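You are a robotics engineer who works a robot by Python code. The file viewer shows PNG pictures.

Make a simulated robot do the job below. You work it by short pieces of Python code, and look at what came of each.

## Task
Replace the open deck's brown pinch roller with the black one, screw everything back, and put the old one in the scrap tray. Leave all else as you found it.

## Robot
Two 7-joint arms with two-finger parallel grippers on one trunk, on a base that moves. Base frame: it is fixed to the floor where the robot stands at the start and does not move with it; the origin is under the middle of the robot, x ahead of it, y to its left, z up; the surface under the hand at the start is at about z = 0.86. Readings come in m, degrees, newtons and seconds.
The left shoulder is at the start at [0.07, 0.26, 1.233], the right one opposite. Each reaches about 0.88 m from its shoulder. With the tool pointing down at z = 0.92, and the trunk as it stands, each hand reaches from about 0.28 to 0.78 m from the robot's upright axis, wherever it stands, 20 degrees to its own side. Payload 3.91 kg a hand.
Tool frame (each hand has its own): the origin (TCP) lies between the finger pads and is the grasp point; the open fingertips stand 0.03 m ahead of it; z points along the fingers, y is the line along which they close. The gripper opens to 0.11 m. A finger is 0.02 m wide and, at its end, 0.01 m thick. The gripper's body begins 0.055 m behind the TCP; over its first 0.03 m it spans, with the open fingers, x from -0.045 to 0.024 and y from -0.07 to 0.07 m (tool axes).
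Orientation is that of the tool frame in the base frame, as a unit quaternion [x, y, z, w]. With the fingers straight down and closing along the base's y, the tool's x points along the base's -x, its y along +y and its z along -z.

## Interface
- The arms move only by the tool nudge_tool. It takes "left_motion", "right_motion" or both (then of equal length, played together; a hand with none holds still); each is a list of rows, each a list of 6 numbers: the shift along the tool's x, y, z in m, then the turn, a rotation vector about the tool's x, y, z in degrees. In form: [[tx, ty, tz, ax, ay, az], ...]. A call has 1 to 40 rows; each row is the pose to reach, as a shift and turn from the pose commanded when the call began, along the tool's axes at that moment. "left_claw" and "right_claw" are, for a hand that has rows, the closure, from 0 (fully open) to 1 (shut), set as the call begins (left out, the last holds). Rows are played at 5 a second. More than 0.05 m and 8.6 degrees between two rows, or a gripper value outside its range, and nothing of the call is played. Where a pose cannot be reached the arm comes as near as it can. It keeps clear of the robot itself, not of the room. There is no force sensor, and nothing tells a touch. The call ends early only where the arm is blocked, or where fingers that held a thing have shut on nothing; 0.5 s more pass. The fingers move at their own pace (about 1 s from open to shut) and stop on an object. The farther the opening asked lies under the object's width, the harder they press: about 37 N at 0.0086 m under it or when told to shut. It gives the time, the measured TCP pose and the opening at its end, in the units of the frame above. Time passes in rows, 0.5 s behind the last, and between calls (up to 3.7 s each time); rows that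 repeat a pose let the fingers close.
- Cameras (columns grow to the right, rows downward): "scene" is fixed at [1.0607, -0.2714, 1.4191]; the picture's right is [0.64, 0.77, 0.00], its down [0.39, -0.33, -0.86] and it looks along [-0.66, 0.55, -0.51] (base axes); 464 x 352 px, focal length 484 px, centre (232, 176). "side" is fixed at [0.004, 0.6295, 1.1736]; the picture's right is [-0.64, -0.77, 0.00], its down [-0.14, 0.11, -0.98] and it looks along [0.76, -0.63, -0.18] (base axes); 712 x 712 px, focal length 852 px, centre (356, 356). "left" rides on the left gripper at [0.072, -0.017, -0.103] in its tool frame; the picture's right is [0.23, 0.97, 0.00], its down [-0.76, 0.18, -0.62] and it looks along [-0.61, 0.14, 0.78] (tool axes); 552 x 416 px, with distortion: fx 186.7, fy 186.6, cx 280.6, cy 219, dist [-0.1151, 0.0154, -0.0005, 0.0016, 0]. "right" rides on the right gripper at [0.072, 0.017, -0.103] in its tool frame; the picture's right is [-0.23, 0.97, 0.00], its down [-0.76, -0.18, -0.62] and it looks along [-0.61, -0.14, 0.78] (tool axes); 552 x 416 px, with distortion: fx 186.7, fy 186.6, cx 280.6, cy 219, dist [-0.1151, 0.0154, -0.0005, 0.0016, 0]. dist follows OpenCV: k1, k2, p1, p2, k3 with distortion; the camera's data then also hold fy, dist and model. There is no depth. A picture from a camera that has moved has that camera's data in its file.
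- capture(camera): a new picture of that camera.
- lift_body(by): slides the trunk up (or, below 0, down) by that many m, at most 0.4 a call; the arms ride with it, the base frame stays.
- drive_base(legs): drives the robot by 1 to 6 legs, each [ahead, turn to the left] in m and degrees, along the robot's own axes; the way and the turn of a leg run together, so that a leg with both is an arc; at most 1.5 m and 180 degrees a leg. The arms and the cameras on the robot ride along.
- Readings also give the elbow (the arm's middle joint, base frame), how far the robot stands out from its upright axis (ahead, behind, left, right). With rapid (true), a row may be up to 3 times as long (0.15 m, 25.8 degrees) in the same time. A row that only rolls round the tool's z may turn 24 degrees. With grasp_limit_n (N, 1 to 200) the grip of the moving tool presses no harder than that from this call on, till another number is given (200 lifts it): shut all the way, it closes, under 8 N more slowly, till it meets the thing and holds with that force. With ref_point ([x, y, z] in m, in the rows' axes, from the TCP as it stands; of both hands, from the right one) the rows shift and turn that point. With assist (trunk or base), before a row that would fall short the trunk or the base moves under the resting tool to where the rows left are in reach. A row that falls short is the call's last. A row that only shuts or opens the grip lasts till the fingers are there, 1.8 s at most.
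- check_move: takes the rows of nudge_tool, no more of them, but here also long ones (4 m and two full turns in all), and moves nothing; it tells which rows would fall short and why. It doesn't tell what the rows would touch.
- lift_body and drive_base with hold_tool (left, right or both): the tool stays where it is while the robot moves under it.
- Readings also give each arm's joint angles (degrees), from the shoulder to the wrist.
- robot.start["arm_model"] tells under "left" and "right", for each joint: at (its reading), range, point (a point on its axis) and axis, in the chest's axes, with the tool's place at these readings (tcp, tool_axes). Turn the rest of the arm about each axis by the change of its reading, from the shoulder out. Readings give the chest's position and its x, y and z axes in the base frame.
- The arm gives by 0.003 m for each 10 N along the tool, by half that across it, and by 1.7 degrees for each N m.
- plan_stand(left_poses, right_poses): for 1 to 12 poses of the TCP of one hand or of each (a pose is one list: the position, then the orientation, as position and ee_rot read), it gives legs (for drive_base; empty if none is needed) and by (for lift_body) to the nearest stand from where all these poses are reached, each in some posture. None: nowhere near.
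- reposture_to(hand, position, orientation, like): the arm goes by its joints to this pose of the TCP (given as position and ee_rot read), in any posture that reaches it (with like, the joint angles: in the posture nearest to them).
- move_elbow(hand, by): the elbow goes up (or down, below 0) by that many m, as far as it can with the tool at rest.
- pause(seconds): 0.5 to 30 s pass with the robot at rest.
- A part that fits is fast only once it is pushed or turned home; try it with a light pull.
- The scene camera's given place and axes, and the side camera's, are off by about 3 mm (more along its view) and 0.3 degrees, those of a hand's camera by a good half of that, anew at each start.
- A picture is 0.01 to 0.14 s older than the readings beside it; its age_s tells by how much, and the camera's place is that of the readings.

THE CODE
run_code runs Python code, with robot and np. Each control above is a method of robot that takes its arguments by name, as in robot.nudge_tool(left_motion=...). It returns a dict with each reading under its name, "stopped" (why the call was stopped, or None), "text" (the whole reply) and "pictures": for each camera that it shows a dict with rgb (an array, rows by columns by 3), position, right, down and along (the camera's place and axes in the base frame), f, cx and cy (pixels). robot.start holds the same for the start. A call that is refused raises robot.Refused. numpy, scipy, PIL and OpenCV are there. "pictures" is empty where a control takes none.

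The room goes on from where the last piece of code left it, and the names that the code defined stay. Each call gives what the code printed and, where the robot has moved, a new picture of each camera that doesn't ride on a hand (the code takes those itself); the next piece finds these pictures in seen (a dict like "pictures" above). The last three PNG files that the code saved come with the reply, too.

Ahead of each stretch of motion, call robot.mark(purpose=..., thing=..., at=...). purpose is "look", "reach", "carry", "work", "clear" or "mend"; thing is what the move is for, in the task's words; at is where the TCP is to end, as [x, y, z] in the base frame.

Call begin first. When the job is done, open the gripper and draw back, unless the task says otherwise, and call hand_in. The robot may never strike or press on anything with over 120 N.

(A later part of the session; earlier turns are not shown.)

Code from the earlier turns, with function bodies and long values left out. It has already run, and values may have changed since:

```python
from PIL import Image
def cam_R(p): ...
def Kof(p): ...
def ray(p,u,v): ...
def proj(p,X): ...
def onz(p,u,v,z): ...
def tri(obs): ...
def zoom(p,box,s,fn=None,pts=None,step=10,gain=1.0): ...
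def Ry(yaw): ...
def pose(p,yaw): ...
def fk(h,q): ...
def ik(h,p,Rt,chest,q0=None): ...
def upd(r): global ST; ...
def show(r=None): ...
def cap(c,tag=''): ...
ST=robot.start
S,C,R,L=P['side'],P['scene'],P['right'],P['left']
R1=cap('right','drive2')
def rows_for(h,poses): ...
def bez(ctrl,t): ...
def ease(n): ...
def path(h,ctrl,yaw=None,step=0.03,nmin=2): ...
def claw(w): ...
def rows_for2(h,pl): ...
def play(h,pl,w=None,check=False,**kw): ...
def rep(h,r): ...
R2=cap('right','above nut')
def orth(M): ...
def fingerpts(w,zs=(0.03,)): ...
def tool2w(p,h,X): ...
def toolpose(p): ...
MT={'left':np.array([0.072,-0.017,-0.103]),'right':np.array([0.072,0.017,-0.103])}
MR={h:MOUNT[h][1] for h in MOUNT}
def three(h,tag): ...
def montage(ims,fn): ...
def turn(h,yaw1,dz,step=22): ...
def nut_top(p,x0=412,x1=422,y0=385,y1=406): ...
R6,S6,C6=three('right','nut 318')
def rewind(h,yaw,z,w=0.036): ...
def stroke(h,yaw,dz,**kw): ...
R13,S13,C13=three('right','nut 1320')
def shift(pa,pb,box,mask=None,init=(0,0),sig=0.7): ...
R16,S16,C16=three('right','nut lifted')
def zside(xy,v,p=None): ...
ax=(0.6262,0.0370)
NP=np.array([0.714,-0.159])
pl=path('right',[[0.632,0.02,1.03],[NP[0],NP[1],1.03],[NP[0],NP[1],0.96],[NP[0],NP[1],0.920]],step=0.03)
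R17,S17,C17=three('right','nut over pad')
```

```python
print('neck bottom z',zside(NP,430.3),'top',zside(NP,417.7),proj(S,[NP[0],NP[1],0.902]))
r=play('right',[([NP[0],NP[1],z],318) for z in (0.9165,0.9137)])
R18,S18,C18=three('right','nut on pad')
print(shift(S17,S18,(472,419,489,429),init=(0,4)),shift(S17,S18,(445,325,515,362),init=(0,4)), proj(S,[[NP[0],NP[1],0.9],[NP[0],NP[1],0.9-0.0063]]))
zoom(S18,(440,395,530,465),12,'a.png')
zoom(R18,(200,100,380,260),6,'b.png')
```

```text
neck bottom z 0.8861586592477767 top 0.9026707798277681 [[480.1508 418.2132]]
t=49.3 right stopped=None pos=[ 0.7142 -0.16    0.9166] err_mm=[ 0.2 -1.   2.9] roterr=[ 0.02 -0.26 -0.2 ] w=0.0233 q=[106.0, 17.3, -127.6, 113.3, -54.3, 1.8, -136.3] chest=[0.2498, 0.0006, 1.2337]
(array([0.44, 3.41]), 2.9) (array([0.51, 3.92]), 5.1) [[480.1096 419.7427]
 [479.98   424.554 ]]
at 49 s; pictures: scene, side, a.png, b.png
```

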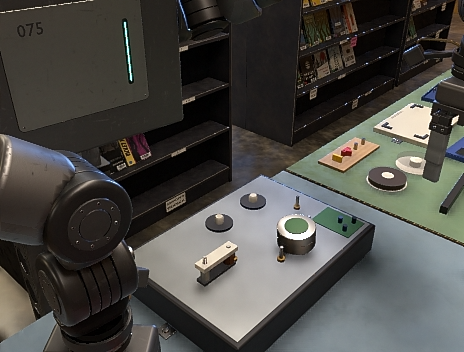

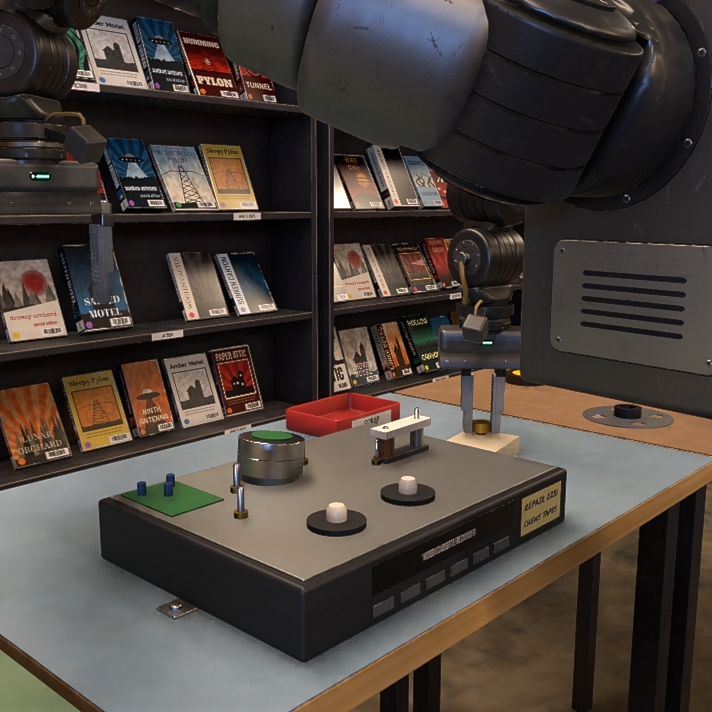

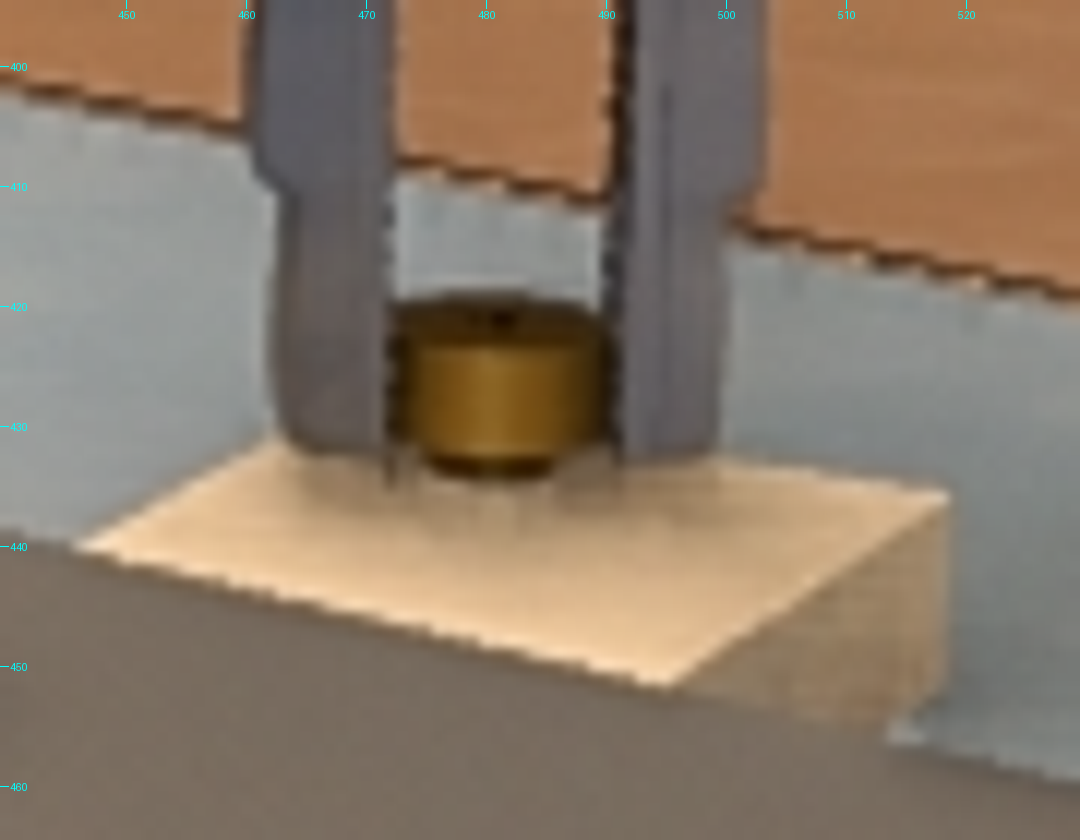

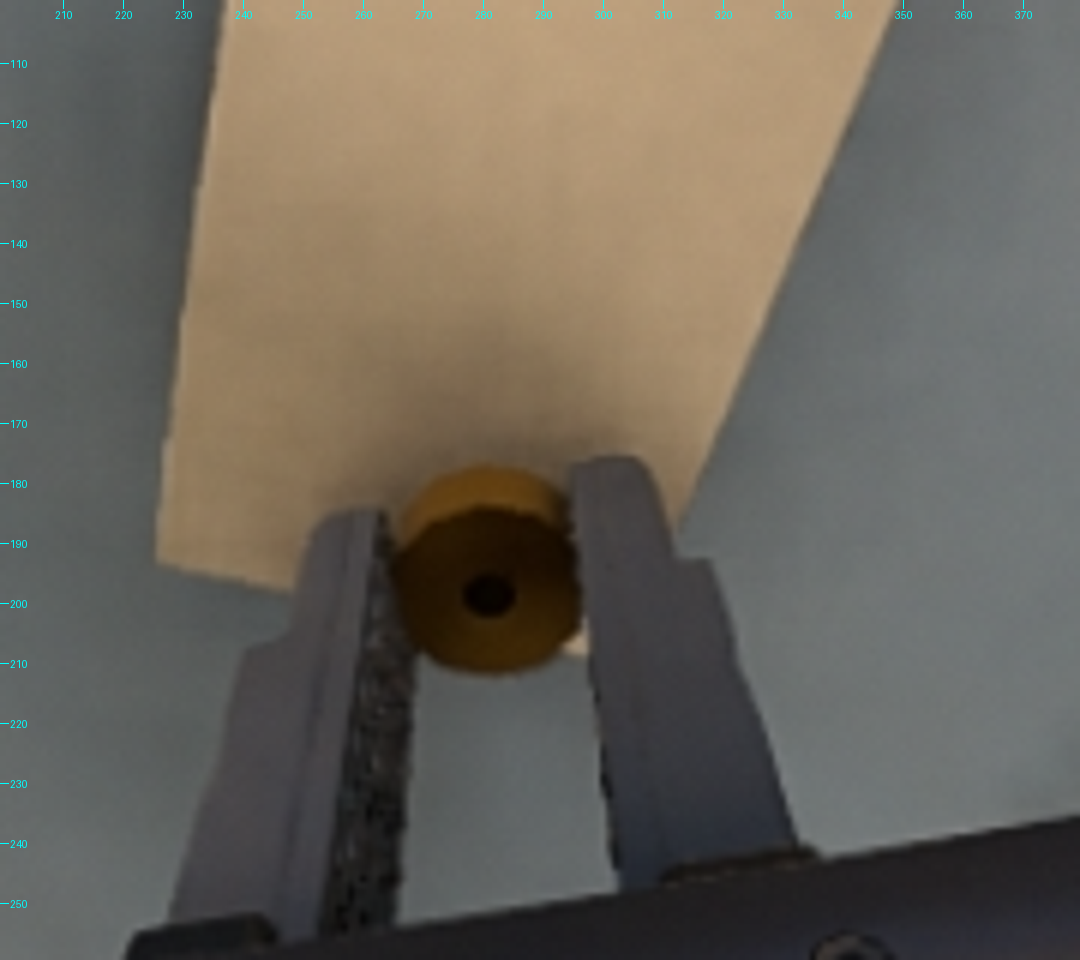

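```python
zoom(R16,(260,90,345,190),10,'a.png')
zoom(R13,(255,145,395,215),10,'b.png')
zoom(R6,(260,90,355,190),10,'c.png')
```

```text
at 49 s; pictures: a.png, b.png, c.png
```

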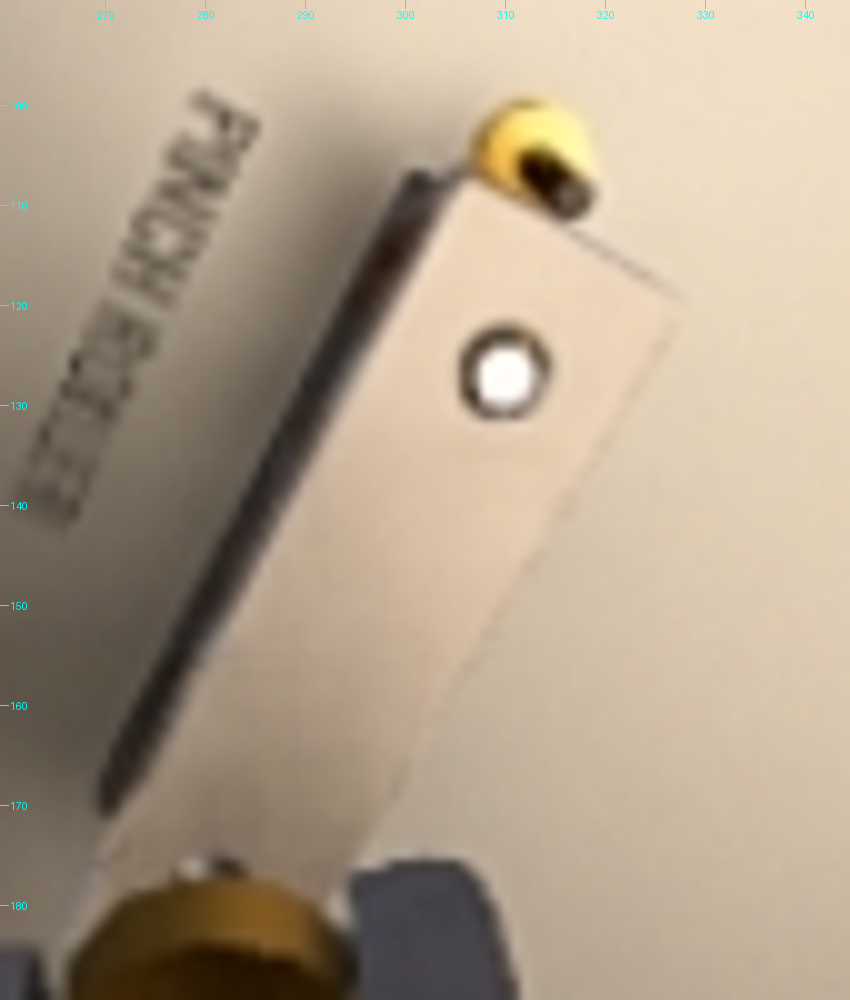

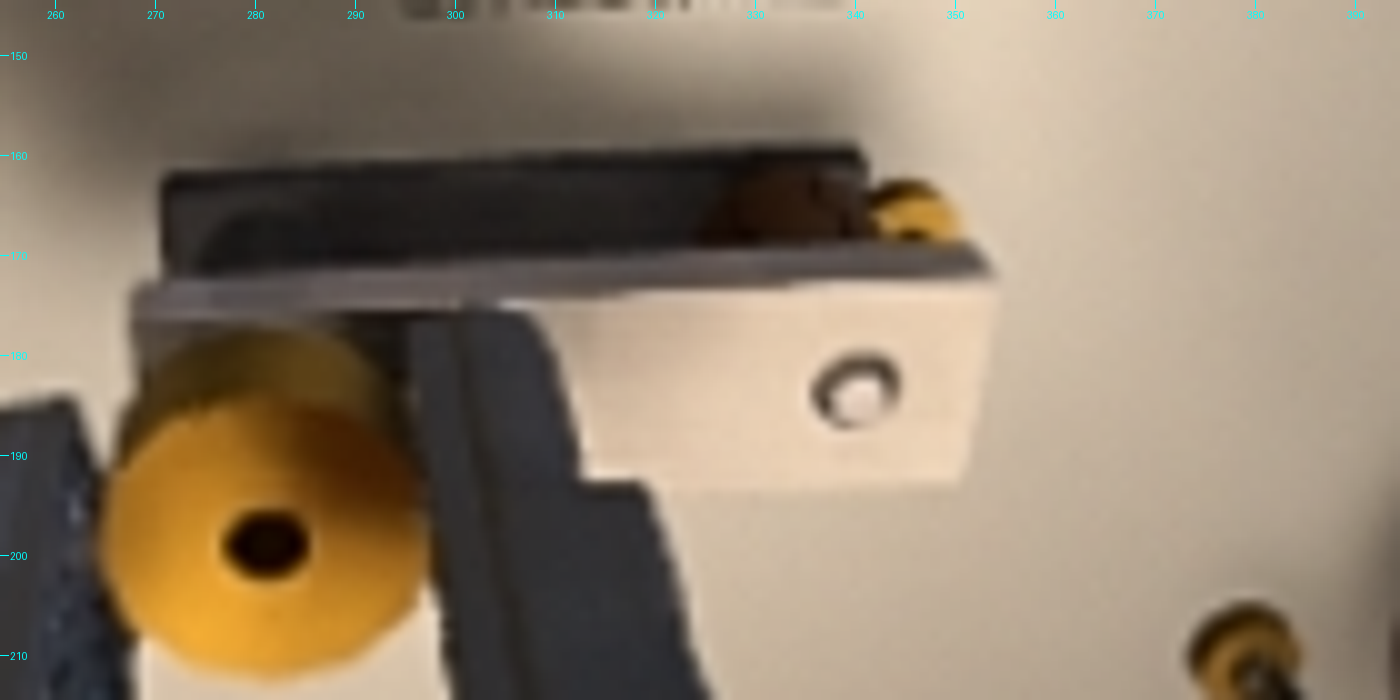

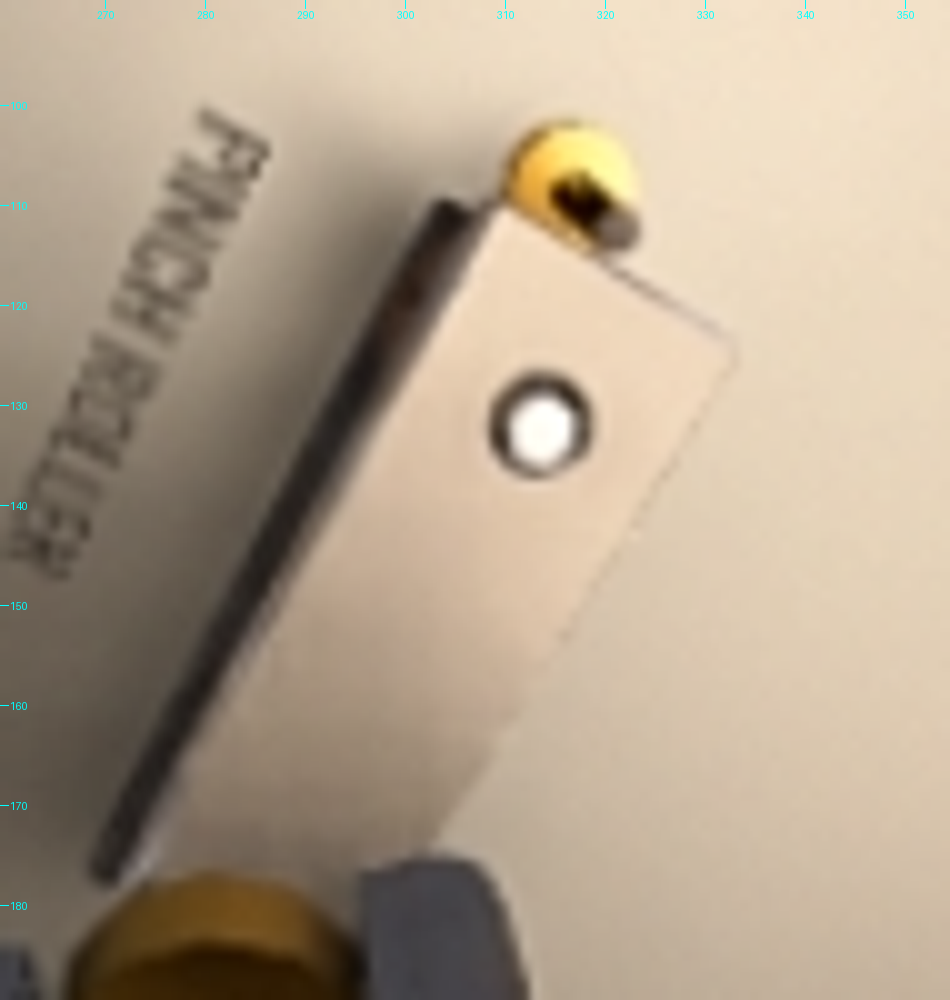

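```python
def virt(p,pos,yaw,h=None):
    h=h or p['cam'];q=dict(p);Rt=Ry(yaw).as_matrix();M=Rt@MR[h]
    q['position']=np.array(pos)+Rt@MT[h];q['right'],q['down'],q['along']=M.T;return q
for p,zt,yaw,pin,nut,zn in [(R16,1.004,318,(310,127),(281.1,198.8),0.9863),(R6,0.9873,318,(313.6,132.3),(281,198.3),0.9692),(R13,0.9903,378,(340.3,184.2),(281.1,198.9),0.9722)]:
    v=virt(p,[0.6263,0.0371,zt],yaw)
    a=onz(v,*pin,0.9525);b=onz(v,*nut,zn);d=a-b;print(a,b,np.hypot(*d[:2]),np.degrees(np.arctan2(d[1],d[0])))
v=virt(R13,[0.6263,0.0371,0.9903],378)
a,b,c=[onz(v,*uv,0.9523) for uv in [(267.3,176.8),(354.4,172.3),(350.3,192.6)]];print(a,b,c,np.linalg.norm(b-a),np.linalg.norm(c-b),np.degrees(np.arctan2(*(b-a)[1::-1])))
a,b=[onz(v,*uv,0.916) for uv in [(270.5,161.5),(340.5,158.7)]];print(a,b,np.linalg.norm(b-a),np.degrees(np.arctan2(*(b-a)[1::-1])))
v=virt(R6,[0.6263,0.0371,0.9873],318)
print('hole dia',np.linalg.norm(onz(v,308.5,132,0.9523)-onz(v,318.7,132,0.9523)),'pin top dia',np.linalg.norm(onz(v,310.4,132,0.9523)-onz(v,316.9,132,0.9523)))
cx=(0.609,0.0963)
print([zside(cx,vv) for vv in (431.8,439.2,457.8,463.5)])
```

```text
[0.621  0.0848 0.9525] [0.6281 0.0352 0.9863] 0.05006035879093396 98.23773094037551
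[0.6213 0.0849 0.9525] [0.6279 0.0353 0.9692] 0.049994767993035594 97.60672915392205
[0.6225 0.0877 0.9525] [0.6292 0.0378 0.9722] 0.05041412400333536 97.62842568297218
[0.6213 0.0257 0.9523] [0.6106 0.0966 0.9523] [0.6298 0.0991 0.9523] 0.07169303564277864 0.01933370223183091 98.52408579257275
[0.6222 0.0268 0.916 ] [0.6129 0.0951 0.916 ] 0.06890994427693234 97.7063567667266
hole dia 0.0072101120269432994 pin top dia 0.004594599364496049
[0.9512996244739395, 0.9438134964002124, 0.9248899520421971, 0.9190599359138882]
at 49 s; pictures: none, as the robot has not moved
```

```python
PC=np.array([0.6229,0.0620]);YP=278.0
robot.mark(purpose='clear',thing='thumb nut',at=[NP[0],NP[1],0.94])
r=play('right',[([NP[0],NP[1],0.9137],318),([NP[0],NP[1],0.921],318),([NP[0],NP[1],0.94],318)],w=0.038)
R19=cap('right','nut left');S19=cap('side','nut left')
robot.mark(purpose='reach',thing='retaining plate',at=[PC[0],PC[1],0.9755])
pl=path('right',[[NP[0],NP[1]+0.01,1.03],[PC[0],PC[1]-0.02,1.07],[PC[0],PC[1],1.04],[PC[0],PC[1],0.992]],yaw=YP,step=0.035)
print(np.array([np.r_[p,y] for p,y in pl]))
r=play('right',pl)
R20,S20,C20=three('right','over plate')
zoom(R20,(225,120,345,240),8,'a.png',gain=1.2)
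montage([zoom(S20,(355,370,505,470),7,gain=1.3),zoom(C20,(180,215,245,295),8,gain=1.3)],'b.png')
zoom(R19,(200,100,380,260),6,'c.png')
```

```text
t=50.9 right stopped=None pos=[ 0.7153 -0.1592  0.9398] err_mm=[ 1.3 -0.2 -0.2] roterr=[ 0.02 -0.26 -0.2 ] w=0.0382 q=[108.9, 17.9, -126.2, 114.9, -55.6, 4.2, -135.2] chest=[0.2502, 0.0006, 1.2336]
[[  0.7137  -0.1574   0.9484 316.8889]
 [  0.7115  -0.1511   0.9641 314.6667]
 [  0.7053  -0.1361   0.984  311.3333]
 [  0.6944  -0.1108   1.0044 306.8889]
 [  0.6821  -0.0827   1.0196 302.4444]
 [  0.669   -0.053    1.0308 298.    ]
 [  0.6557  -0.0223   1.0381 293.5556]
 [  0.6424   0.0092   1.0405 289.1111]
 [  0.63     0.0403   1.0342 284.6667]
 [  0.6239   0.0578   1.0171 281.3333]
 [  0.6229   0.0617   1.0006 279.1111]
 [  0.6229   0.062    0.992  278.    ]]
t=53.8 right stopped=None pos=[0.6237 0.0617 0.991 ] err_mm=[ 0.8 -0.3 -1. ] roterr=[-0.15 -0.17 -0.13] w=0.0382 q=[112.2, -12.5, -109.1, 108.2, -60.9, 13.2, -67.5] chest=[0.2501, 0.0009, 1.2332]
at 54 s; pictures: scene, side, a.png, b.png, c.png
```

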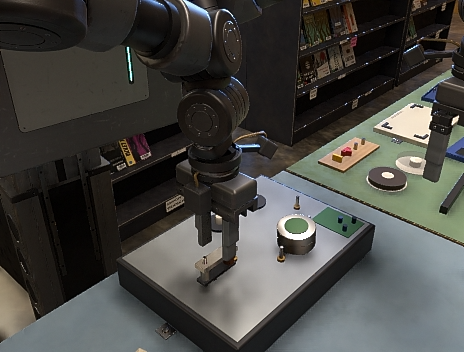

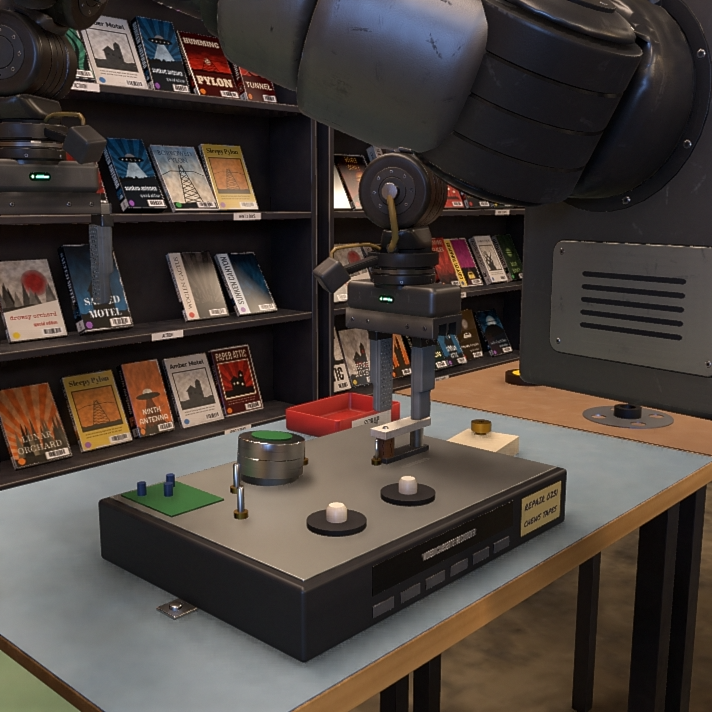

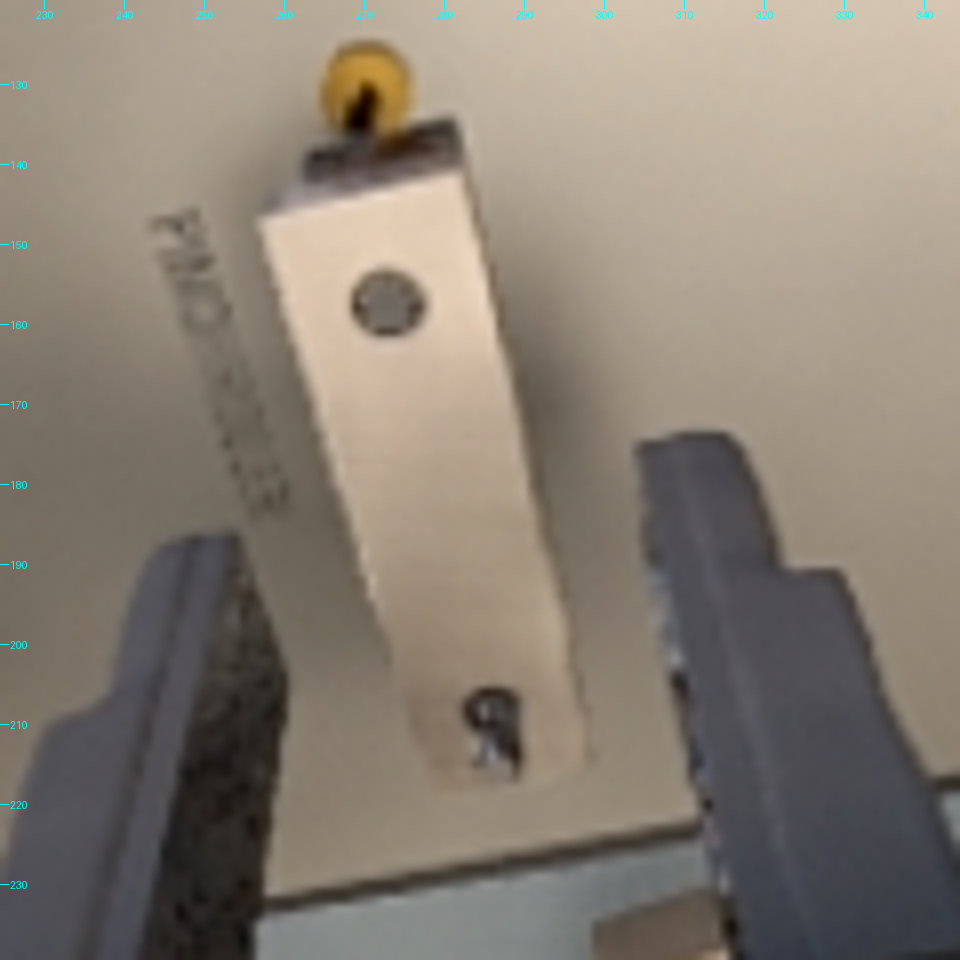

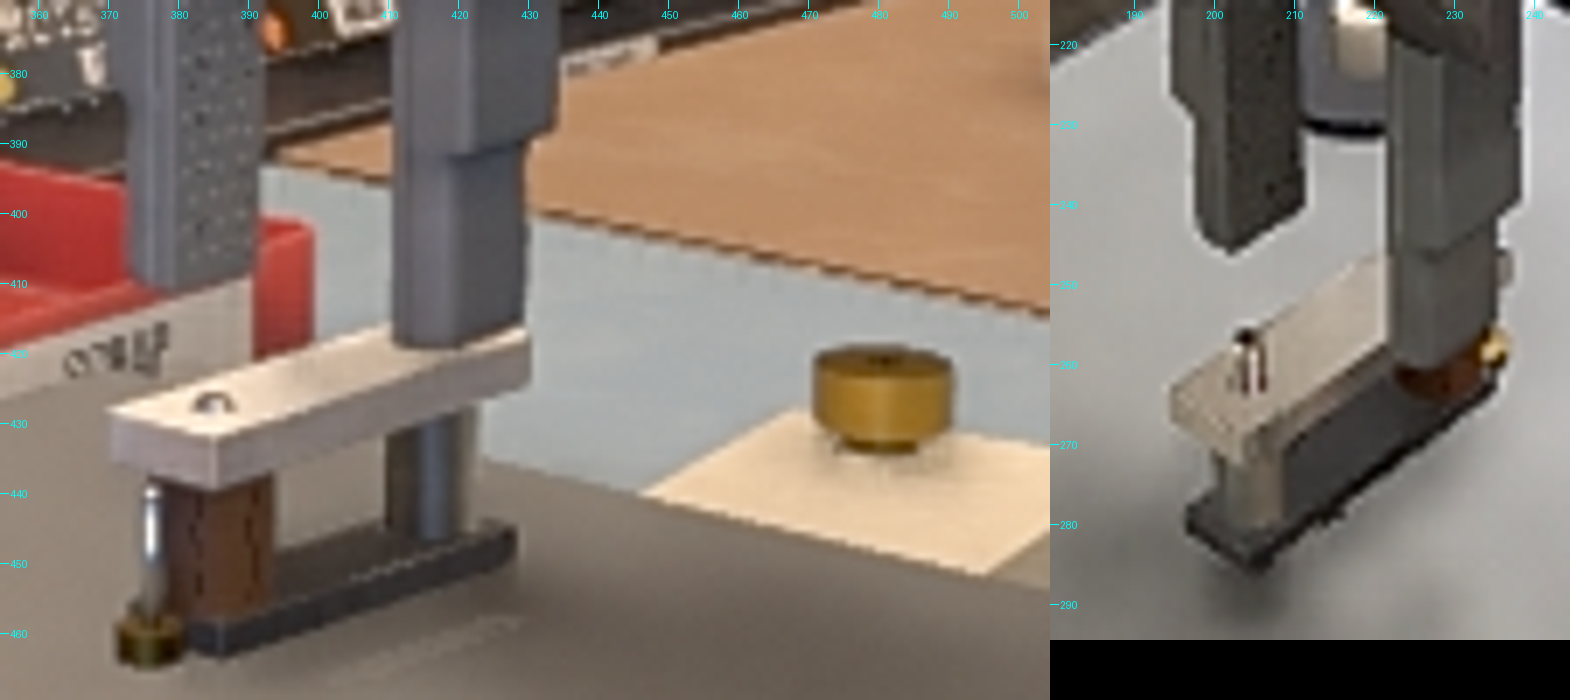

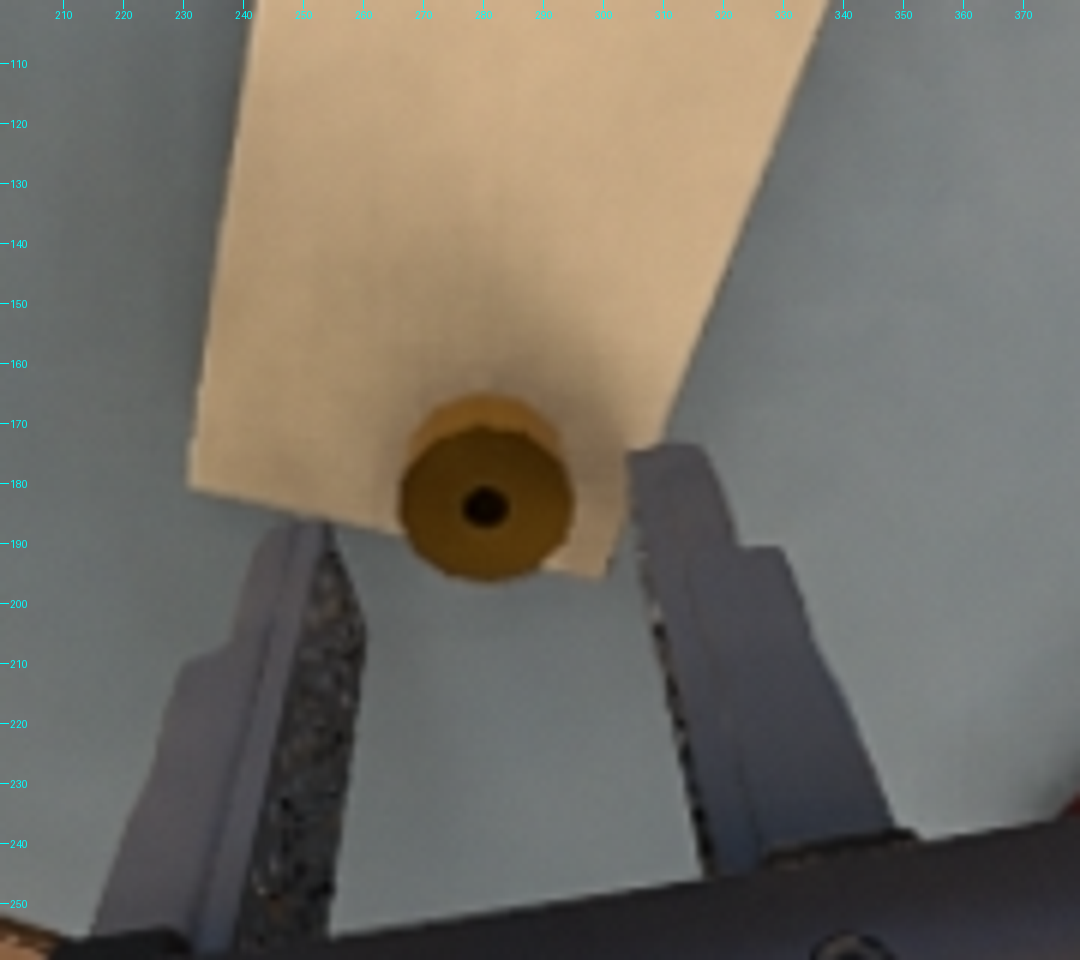

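```python
MT['right']=np.array([0.0746,0.0172,-0.103])
v=virt(R20,[PC[0],PC[1],0.992],YP)
a=onz(v,273,157.3,0.9517);b=onz(v,286,208.4,0.9523);print(a,b,(a+b)/2,np.degrees(np.arctan2(*(a-b)[1::-1])))
mid=((a+b)/2)[:2]
assert np.linalg.norm(mid-PC)<0.002
PC2=mid.copy()
r=play('right',path('right',[[PC2[0],PC2[1],0.9757]],step=0.008),w=0.029)
R21,S21,C21=three('right','at plate')
zoom(R21,(225,120,345,240),8,'a.png',gain=1.2)
montage([zoom(S21,(365,370,445,470),9,gain=1.3),zoom(C21,(180,215,245,295),11,gain=1.3)],'b.png')
```

```text
[0.6188 0.0867 0.9517] [0.6253 0.0371 0.9523] [0.6221 0.0619 0.952 ] 97.54499276328548
t=54.9 right stopped=None pos=[0.6218 0.0632 0.9748] err_mm=[-0.26  1.29 -0.9 ] roterr=[-0.15 -0.17 -0.13] w=0.0305 q=[110.3, -13.2, -110.5, 107.7, -60.5, 11.4, -67.6] chest=[0.2501, 0.0008, 1.2332]
at 55 s; pictures: scene, side, a.png, b.png
```

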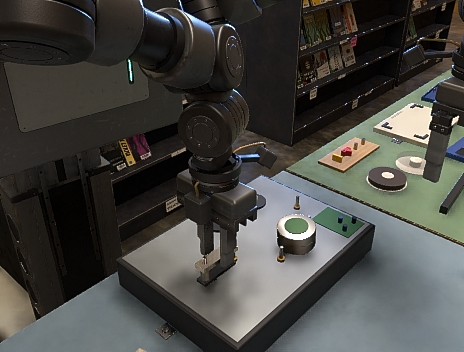

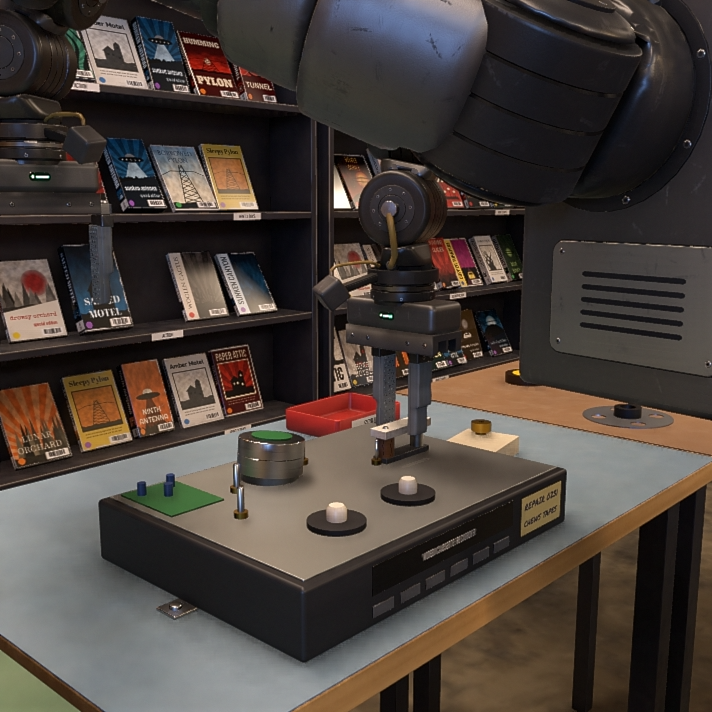

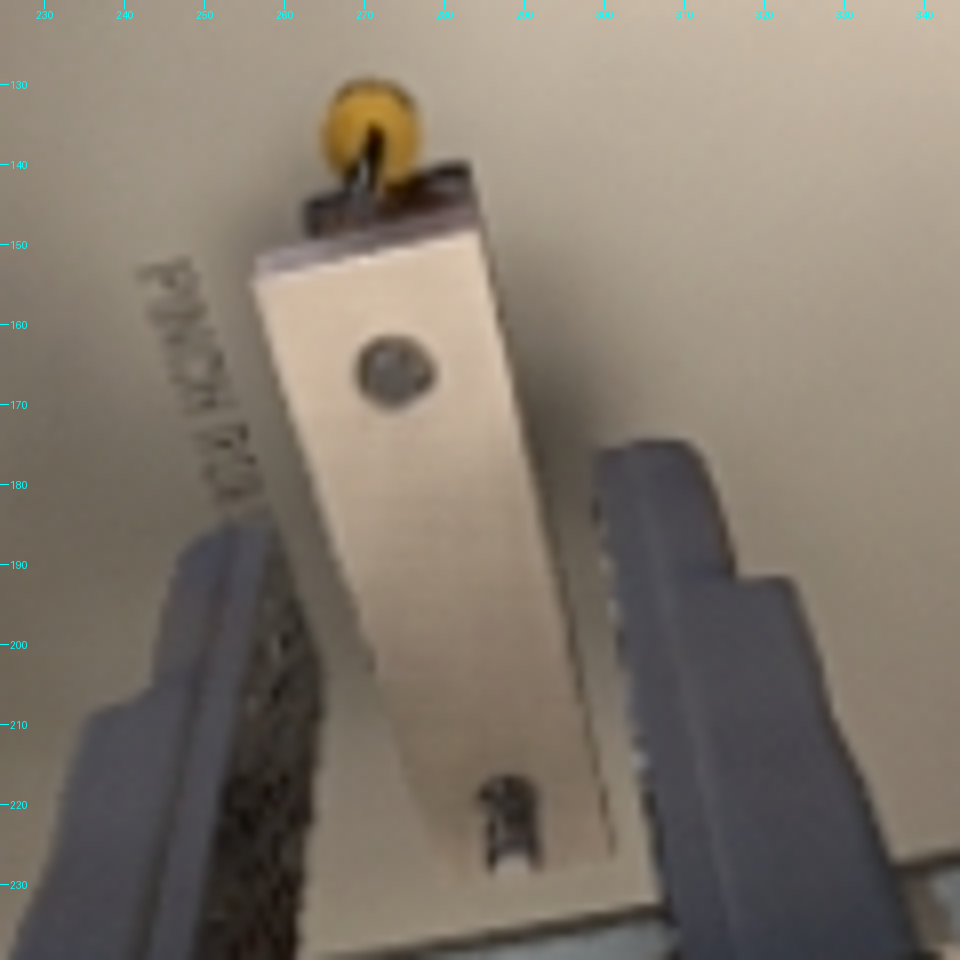

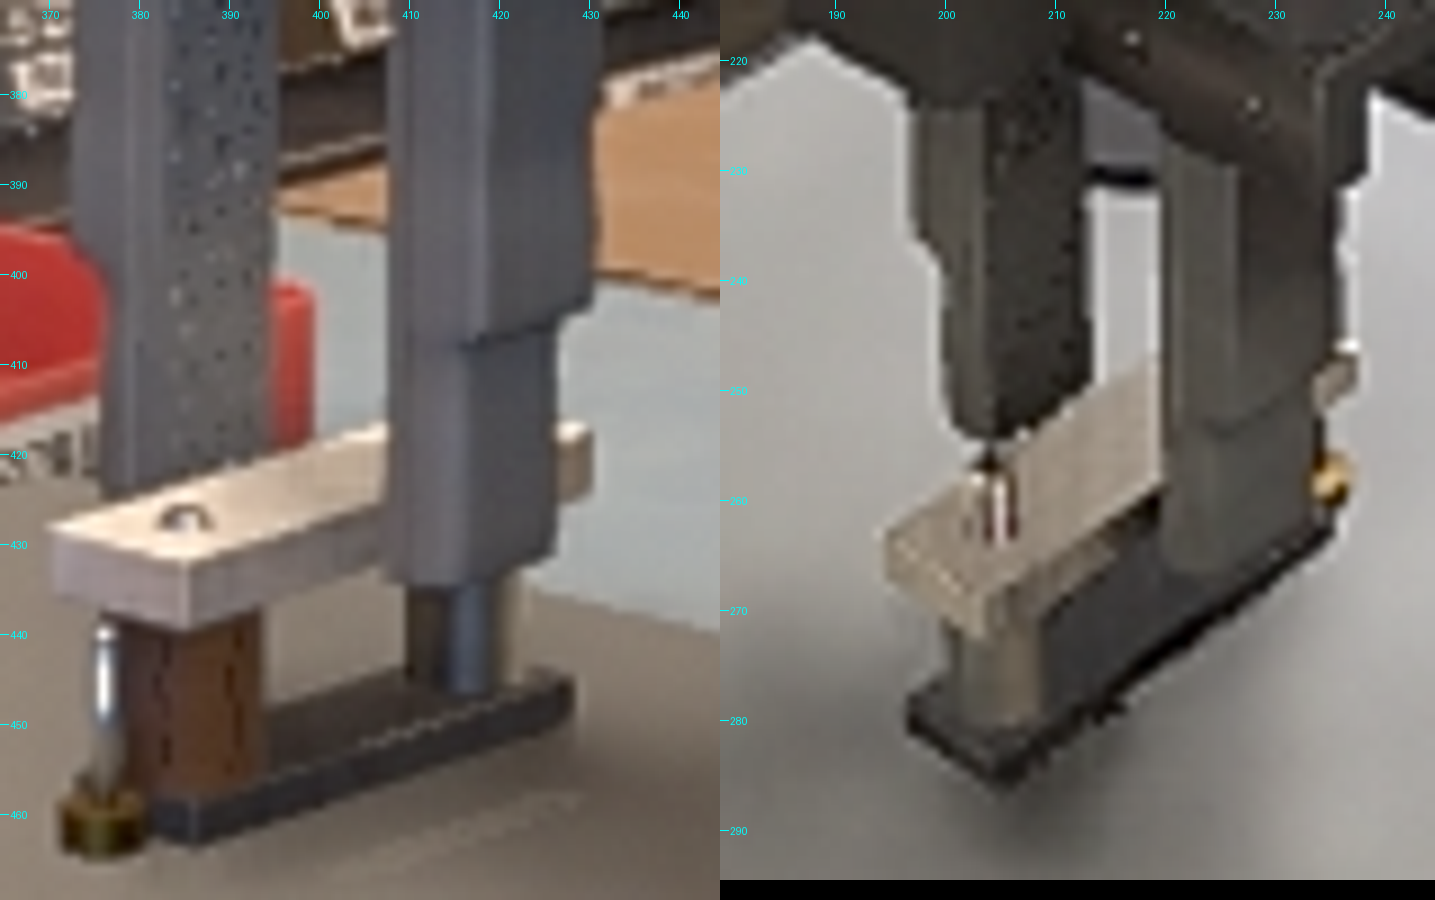

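```python
r=play('right',[([PC2[0],PC2[1],0.9757],YP)],w=0,grasp_limit_n=20)
R22,S22,C22=three('right','plate gripped')
PP=np.array([0.680,-0.116])
robot.mark(purpose='carry',thing='retaining plate',at=[PP[0],PP[1],0.913])
assert ST['right_gripper_width']>0.015
r=play('right',path('right',[[PC2[0],PC2[1],1.0]],step=0.007))
R23,S23,C23=three('right','plate lifted')
montage([zoom(R22,(240,120,325,240),8,gain=1.2),zoom(R23,(240,120,325,240),8,gain=1.2)],'a.png')
montage([zoom(S22,(365,370,445,470),9,gain=1.3),zoom(S23,(365,370,445,470),9,gain=1.3)],'b.png')
zoom(C23,(180,215,245,295),11,'c.png',gain=1.3)
```

```text
t=56.0 right stopped=None pos=[0.6222 0.063  0.9746] err_mm=[ 0.14  1.09 -1.1 ] roterr=[-0.24 -0.1  -0.13] w=0.0188 q=[110.3, -13.1, -110.5, 107.6, -60.5, 11.5, -67.7] chest=[0.25, 0.0009, 1.2332]
t=57.5 right stopped=None pos=[0.6225 0.0621 0.9993] err_mm=[ 0.44  0.19 -0.7 ] roterr=[-0.24 -0.1  -0.13] w=0.0188 q=[112.9, -12.3, -108.2, 108.3, -61.5, 14.2, -67.4] chest=[0.2501, 0.0008, 1.2332]
at 58 s; pictures: scene, side, a.png, b.png, c.png
```

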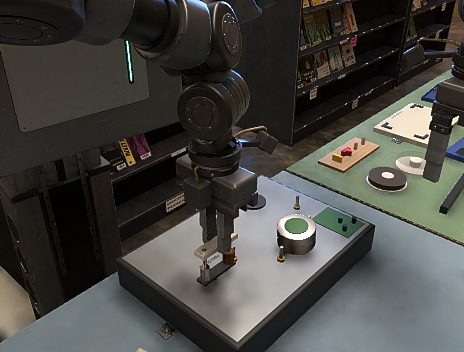

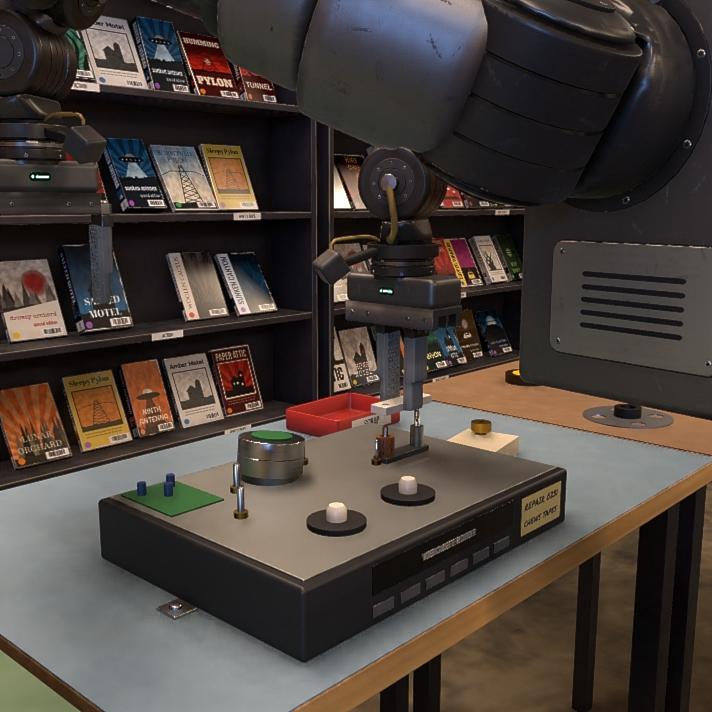

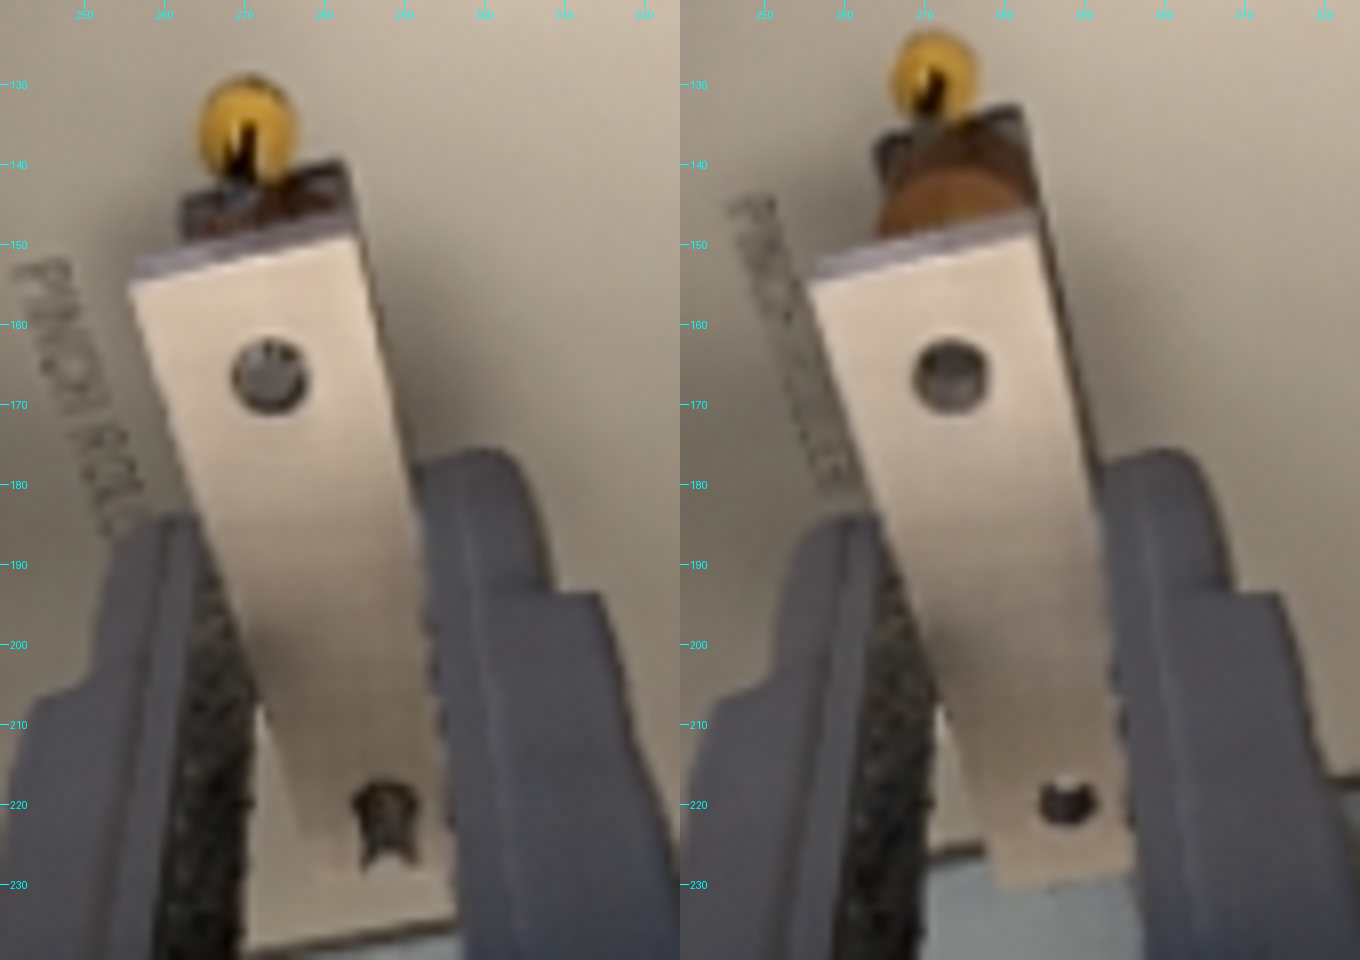

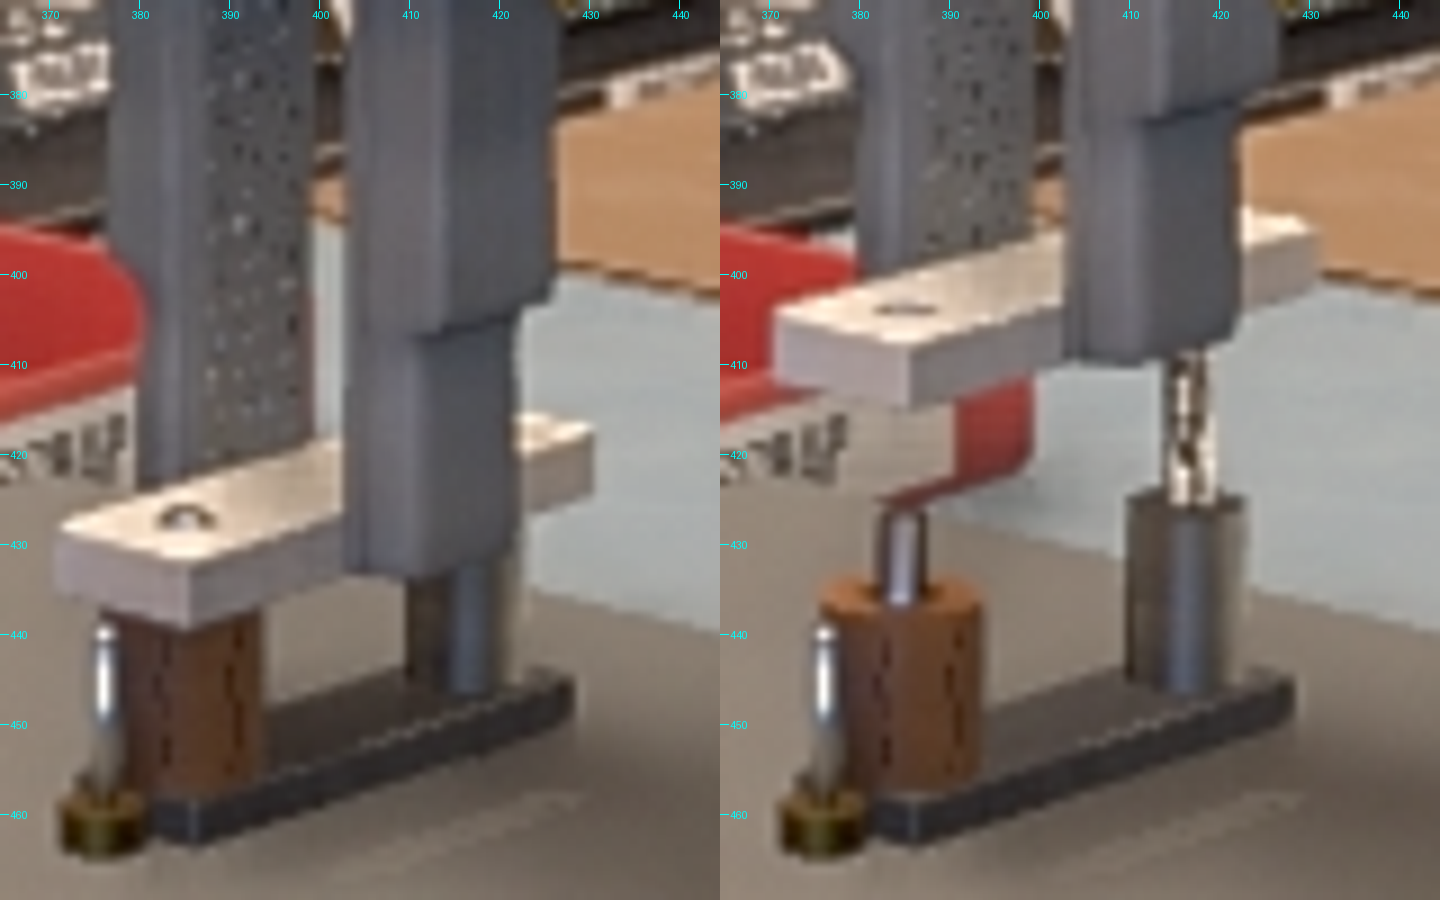

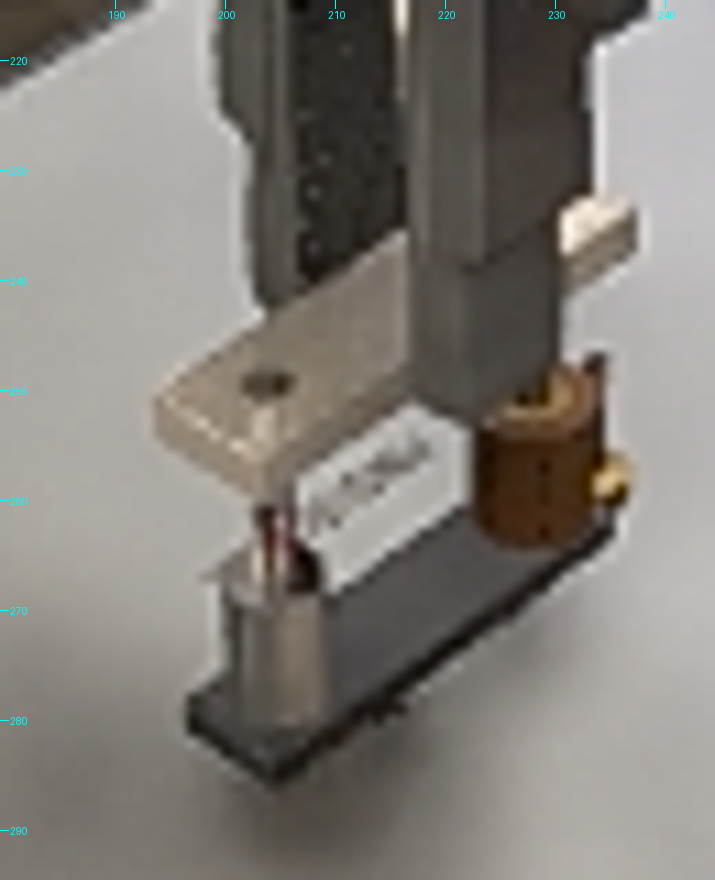

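```python
pl=path('right',[[0.626,0.05,1.035],[PP[0],PP[1],1.03],[PP[0],PP[1],0.97],[PP[0],PP[1],0.919]],step=0.03)
pl+= [([PP[0],PP[1],z],YP) for z in (0.915,0.9123)]
print(np.array([np.r_[p,y] for p,y in pl]))
r=play('right',pl)
R24,S24,C24=three('right','plate on pad')
zoom(S24,(420,390,530,470),11,'a.png')
zoom(R24,(200,100,380,260),6,'b.png')
montage([zoom(S24,(365,390,445,470),10,gain=1.3),zoom(C24,(185,230,245,295),11,gain=1.3)],'c.png')
```

```text
[[  0.6233   0.0581   1.0057 278.    ]
 [  0.627    0.0467   1.0126 278.    ]
 [  0.6334   0.0273   1.0177 278.    ]
 [  0.642    0.0008   1.0195 278.    ]
 [  0.6506  -0.0258   1.0175 278.    ]
 [  0.6591  -0.0518   1.0116 278.    ]
 [  0.6671  -0.0764   1.0011 278.    ]
 [  0.674   -0.0976   0.9843 278.    ]
 [  0.6785  -0.1113   0.9605 278.    ]
 [  0.6798  -0.1154   0.94   278.    ]
 [  0.68    -0.116    0.926  278.    ]
 [  0.68    -0.116    0.919  278.    ]
 [  0.68    -0.116    0.915  278.    ]
 [  0.68    -0.116    0.9123 278.    ]]
t=60.5 right stopped=None pos=[ 0.6815 -0.1165  0.9145] err_mm=[ 1.5 -0.5  2.2] roterr=[-0.15 -0.17 -0.13] w=0.0188 q=[103.2, 12.1, -122.1, 116.9, -58.5, -1.1, -87.1] chest=[0.2509, 0.0003, 1.2339]
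at 61 s; pictures: scene, side, a.png, b.png, c.png
```

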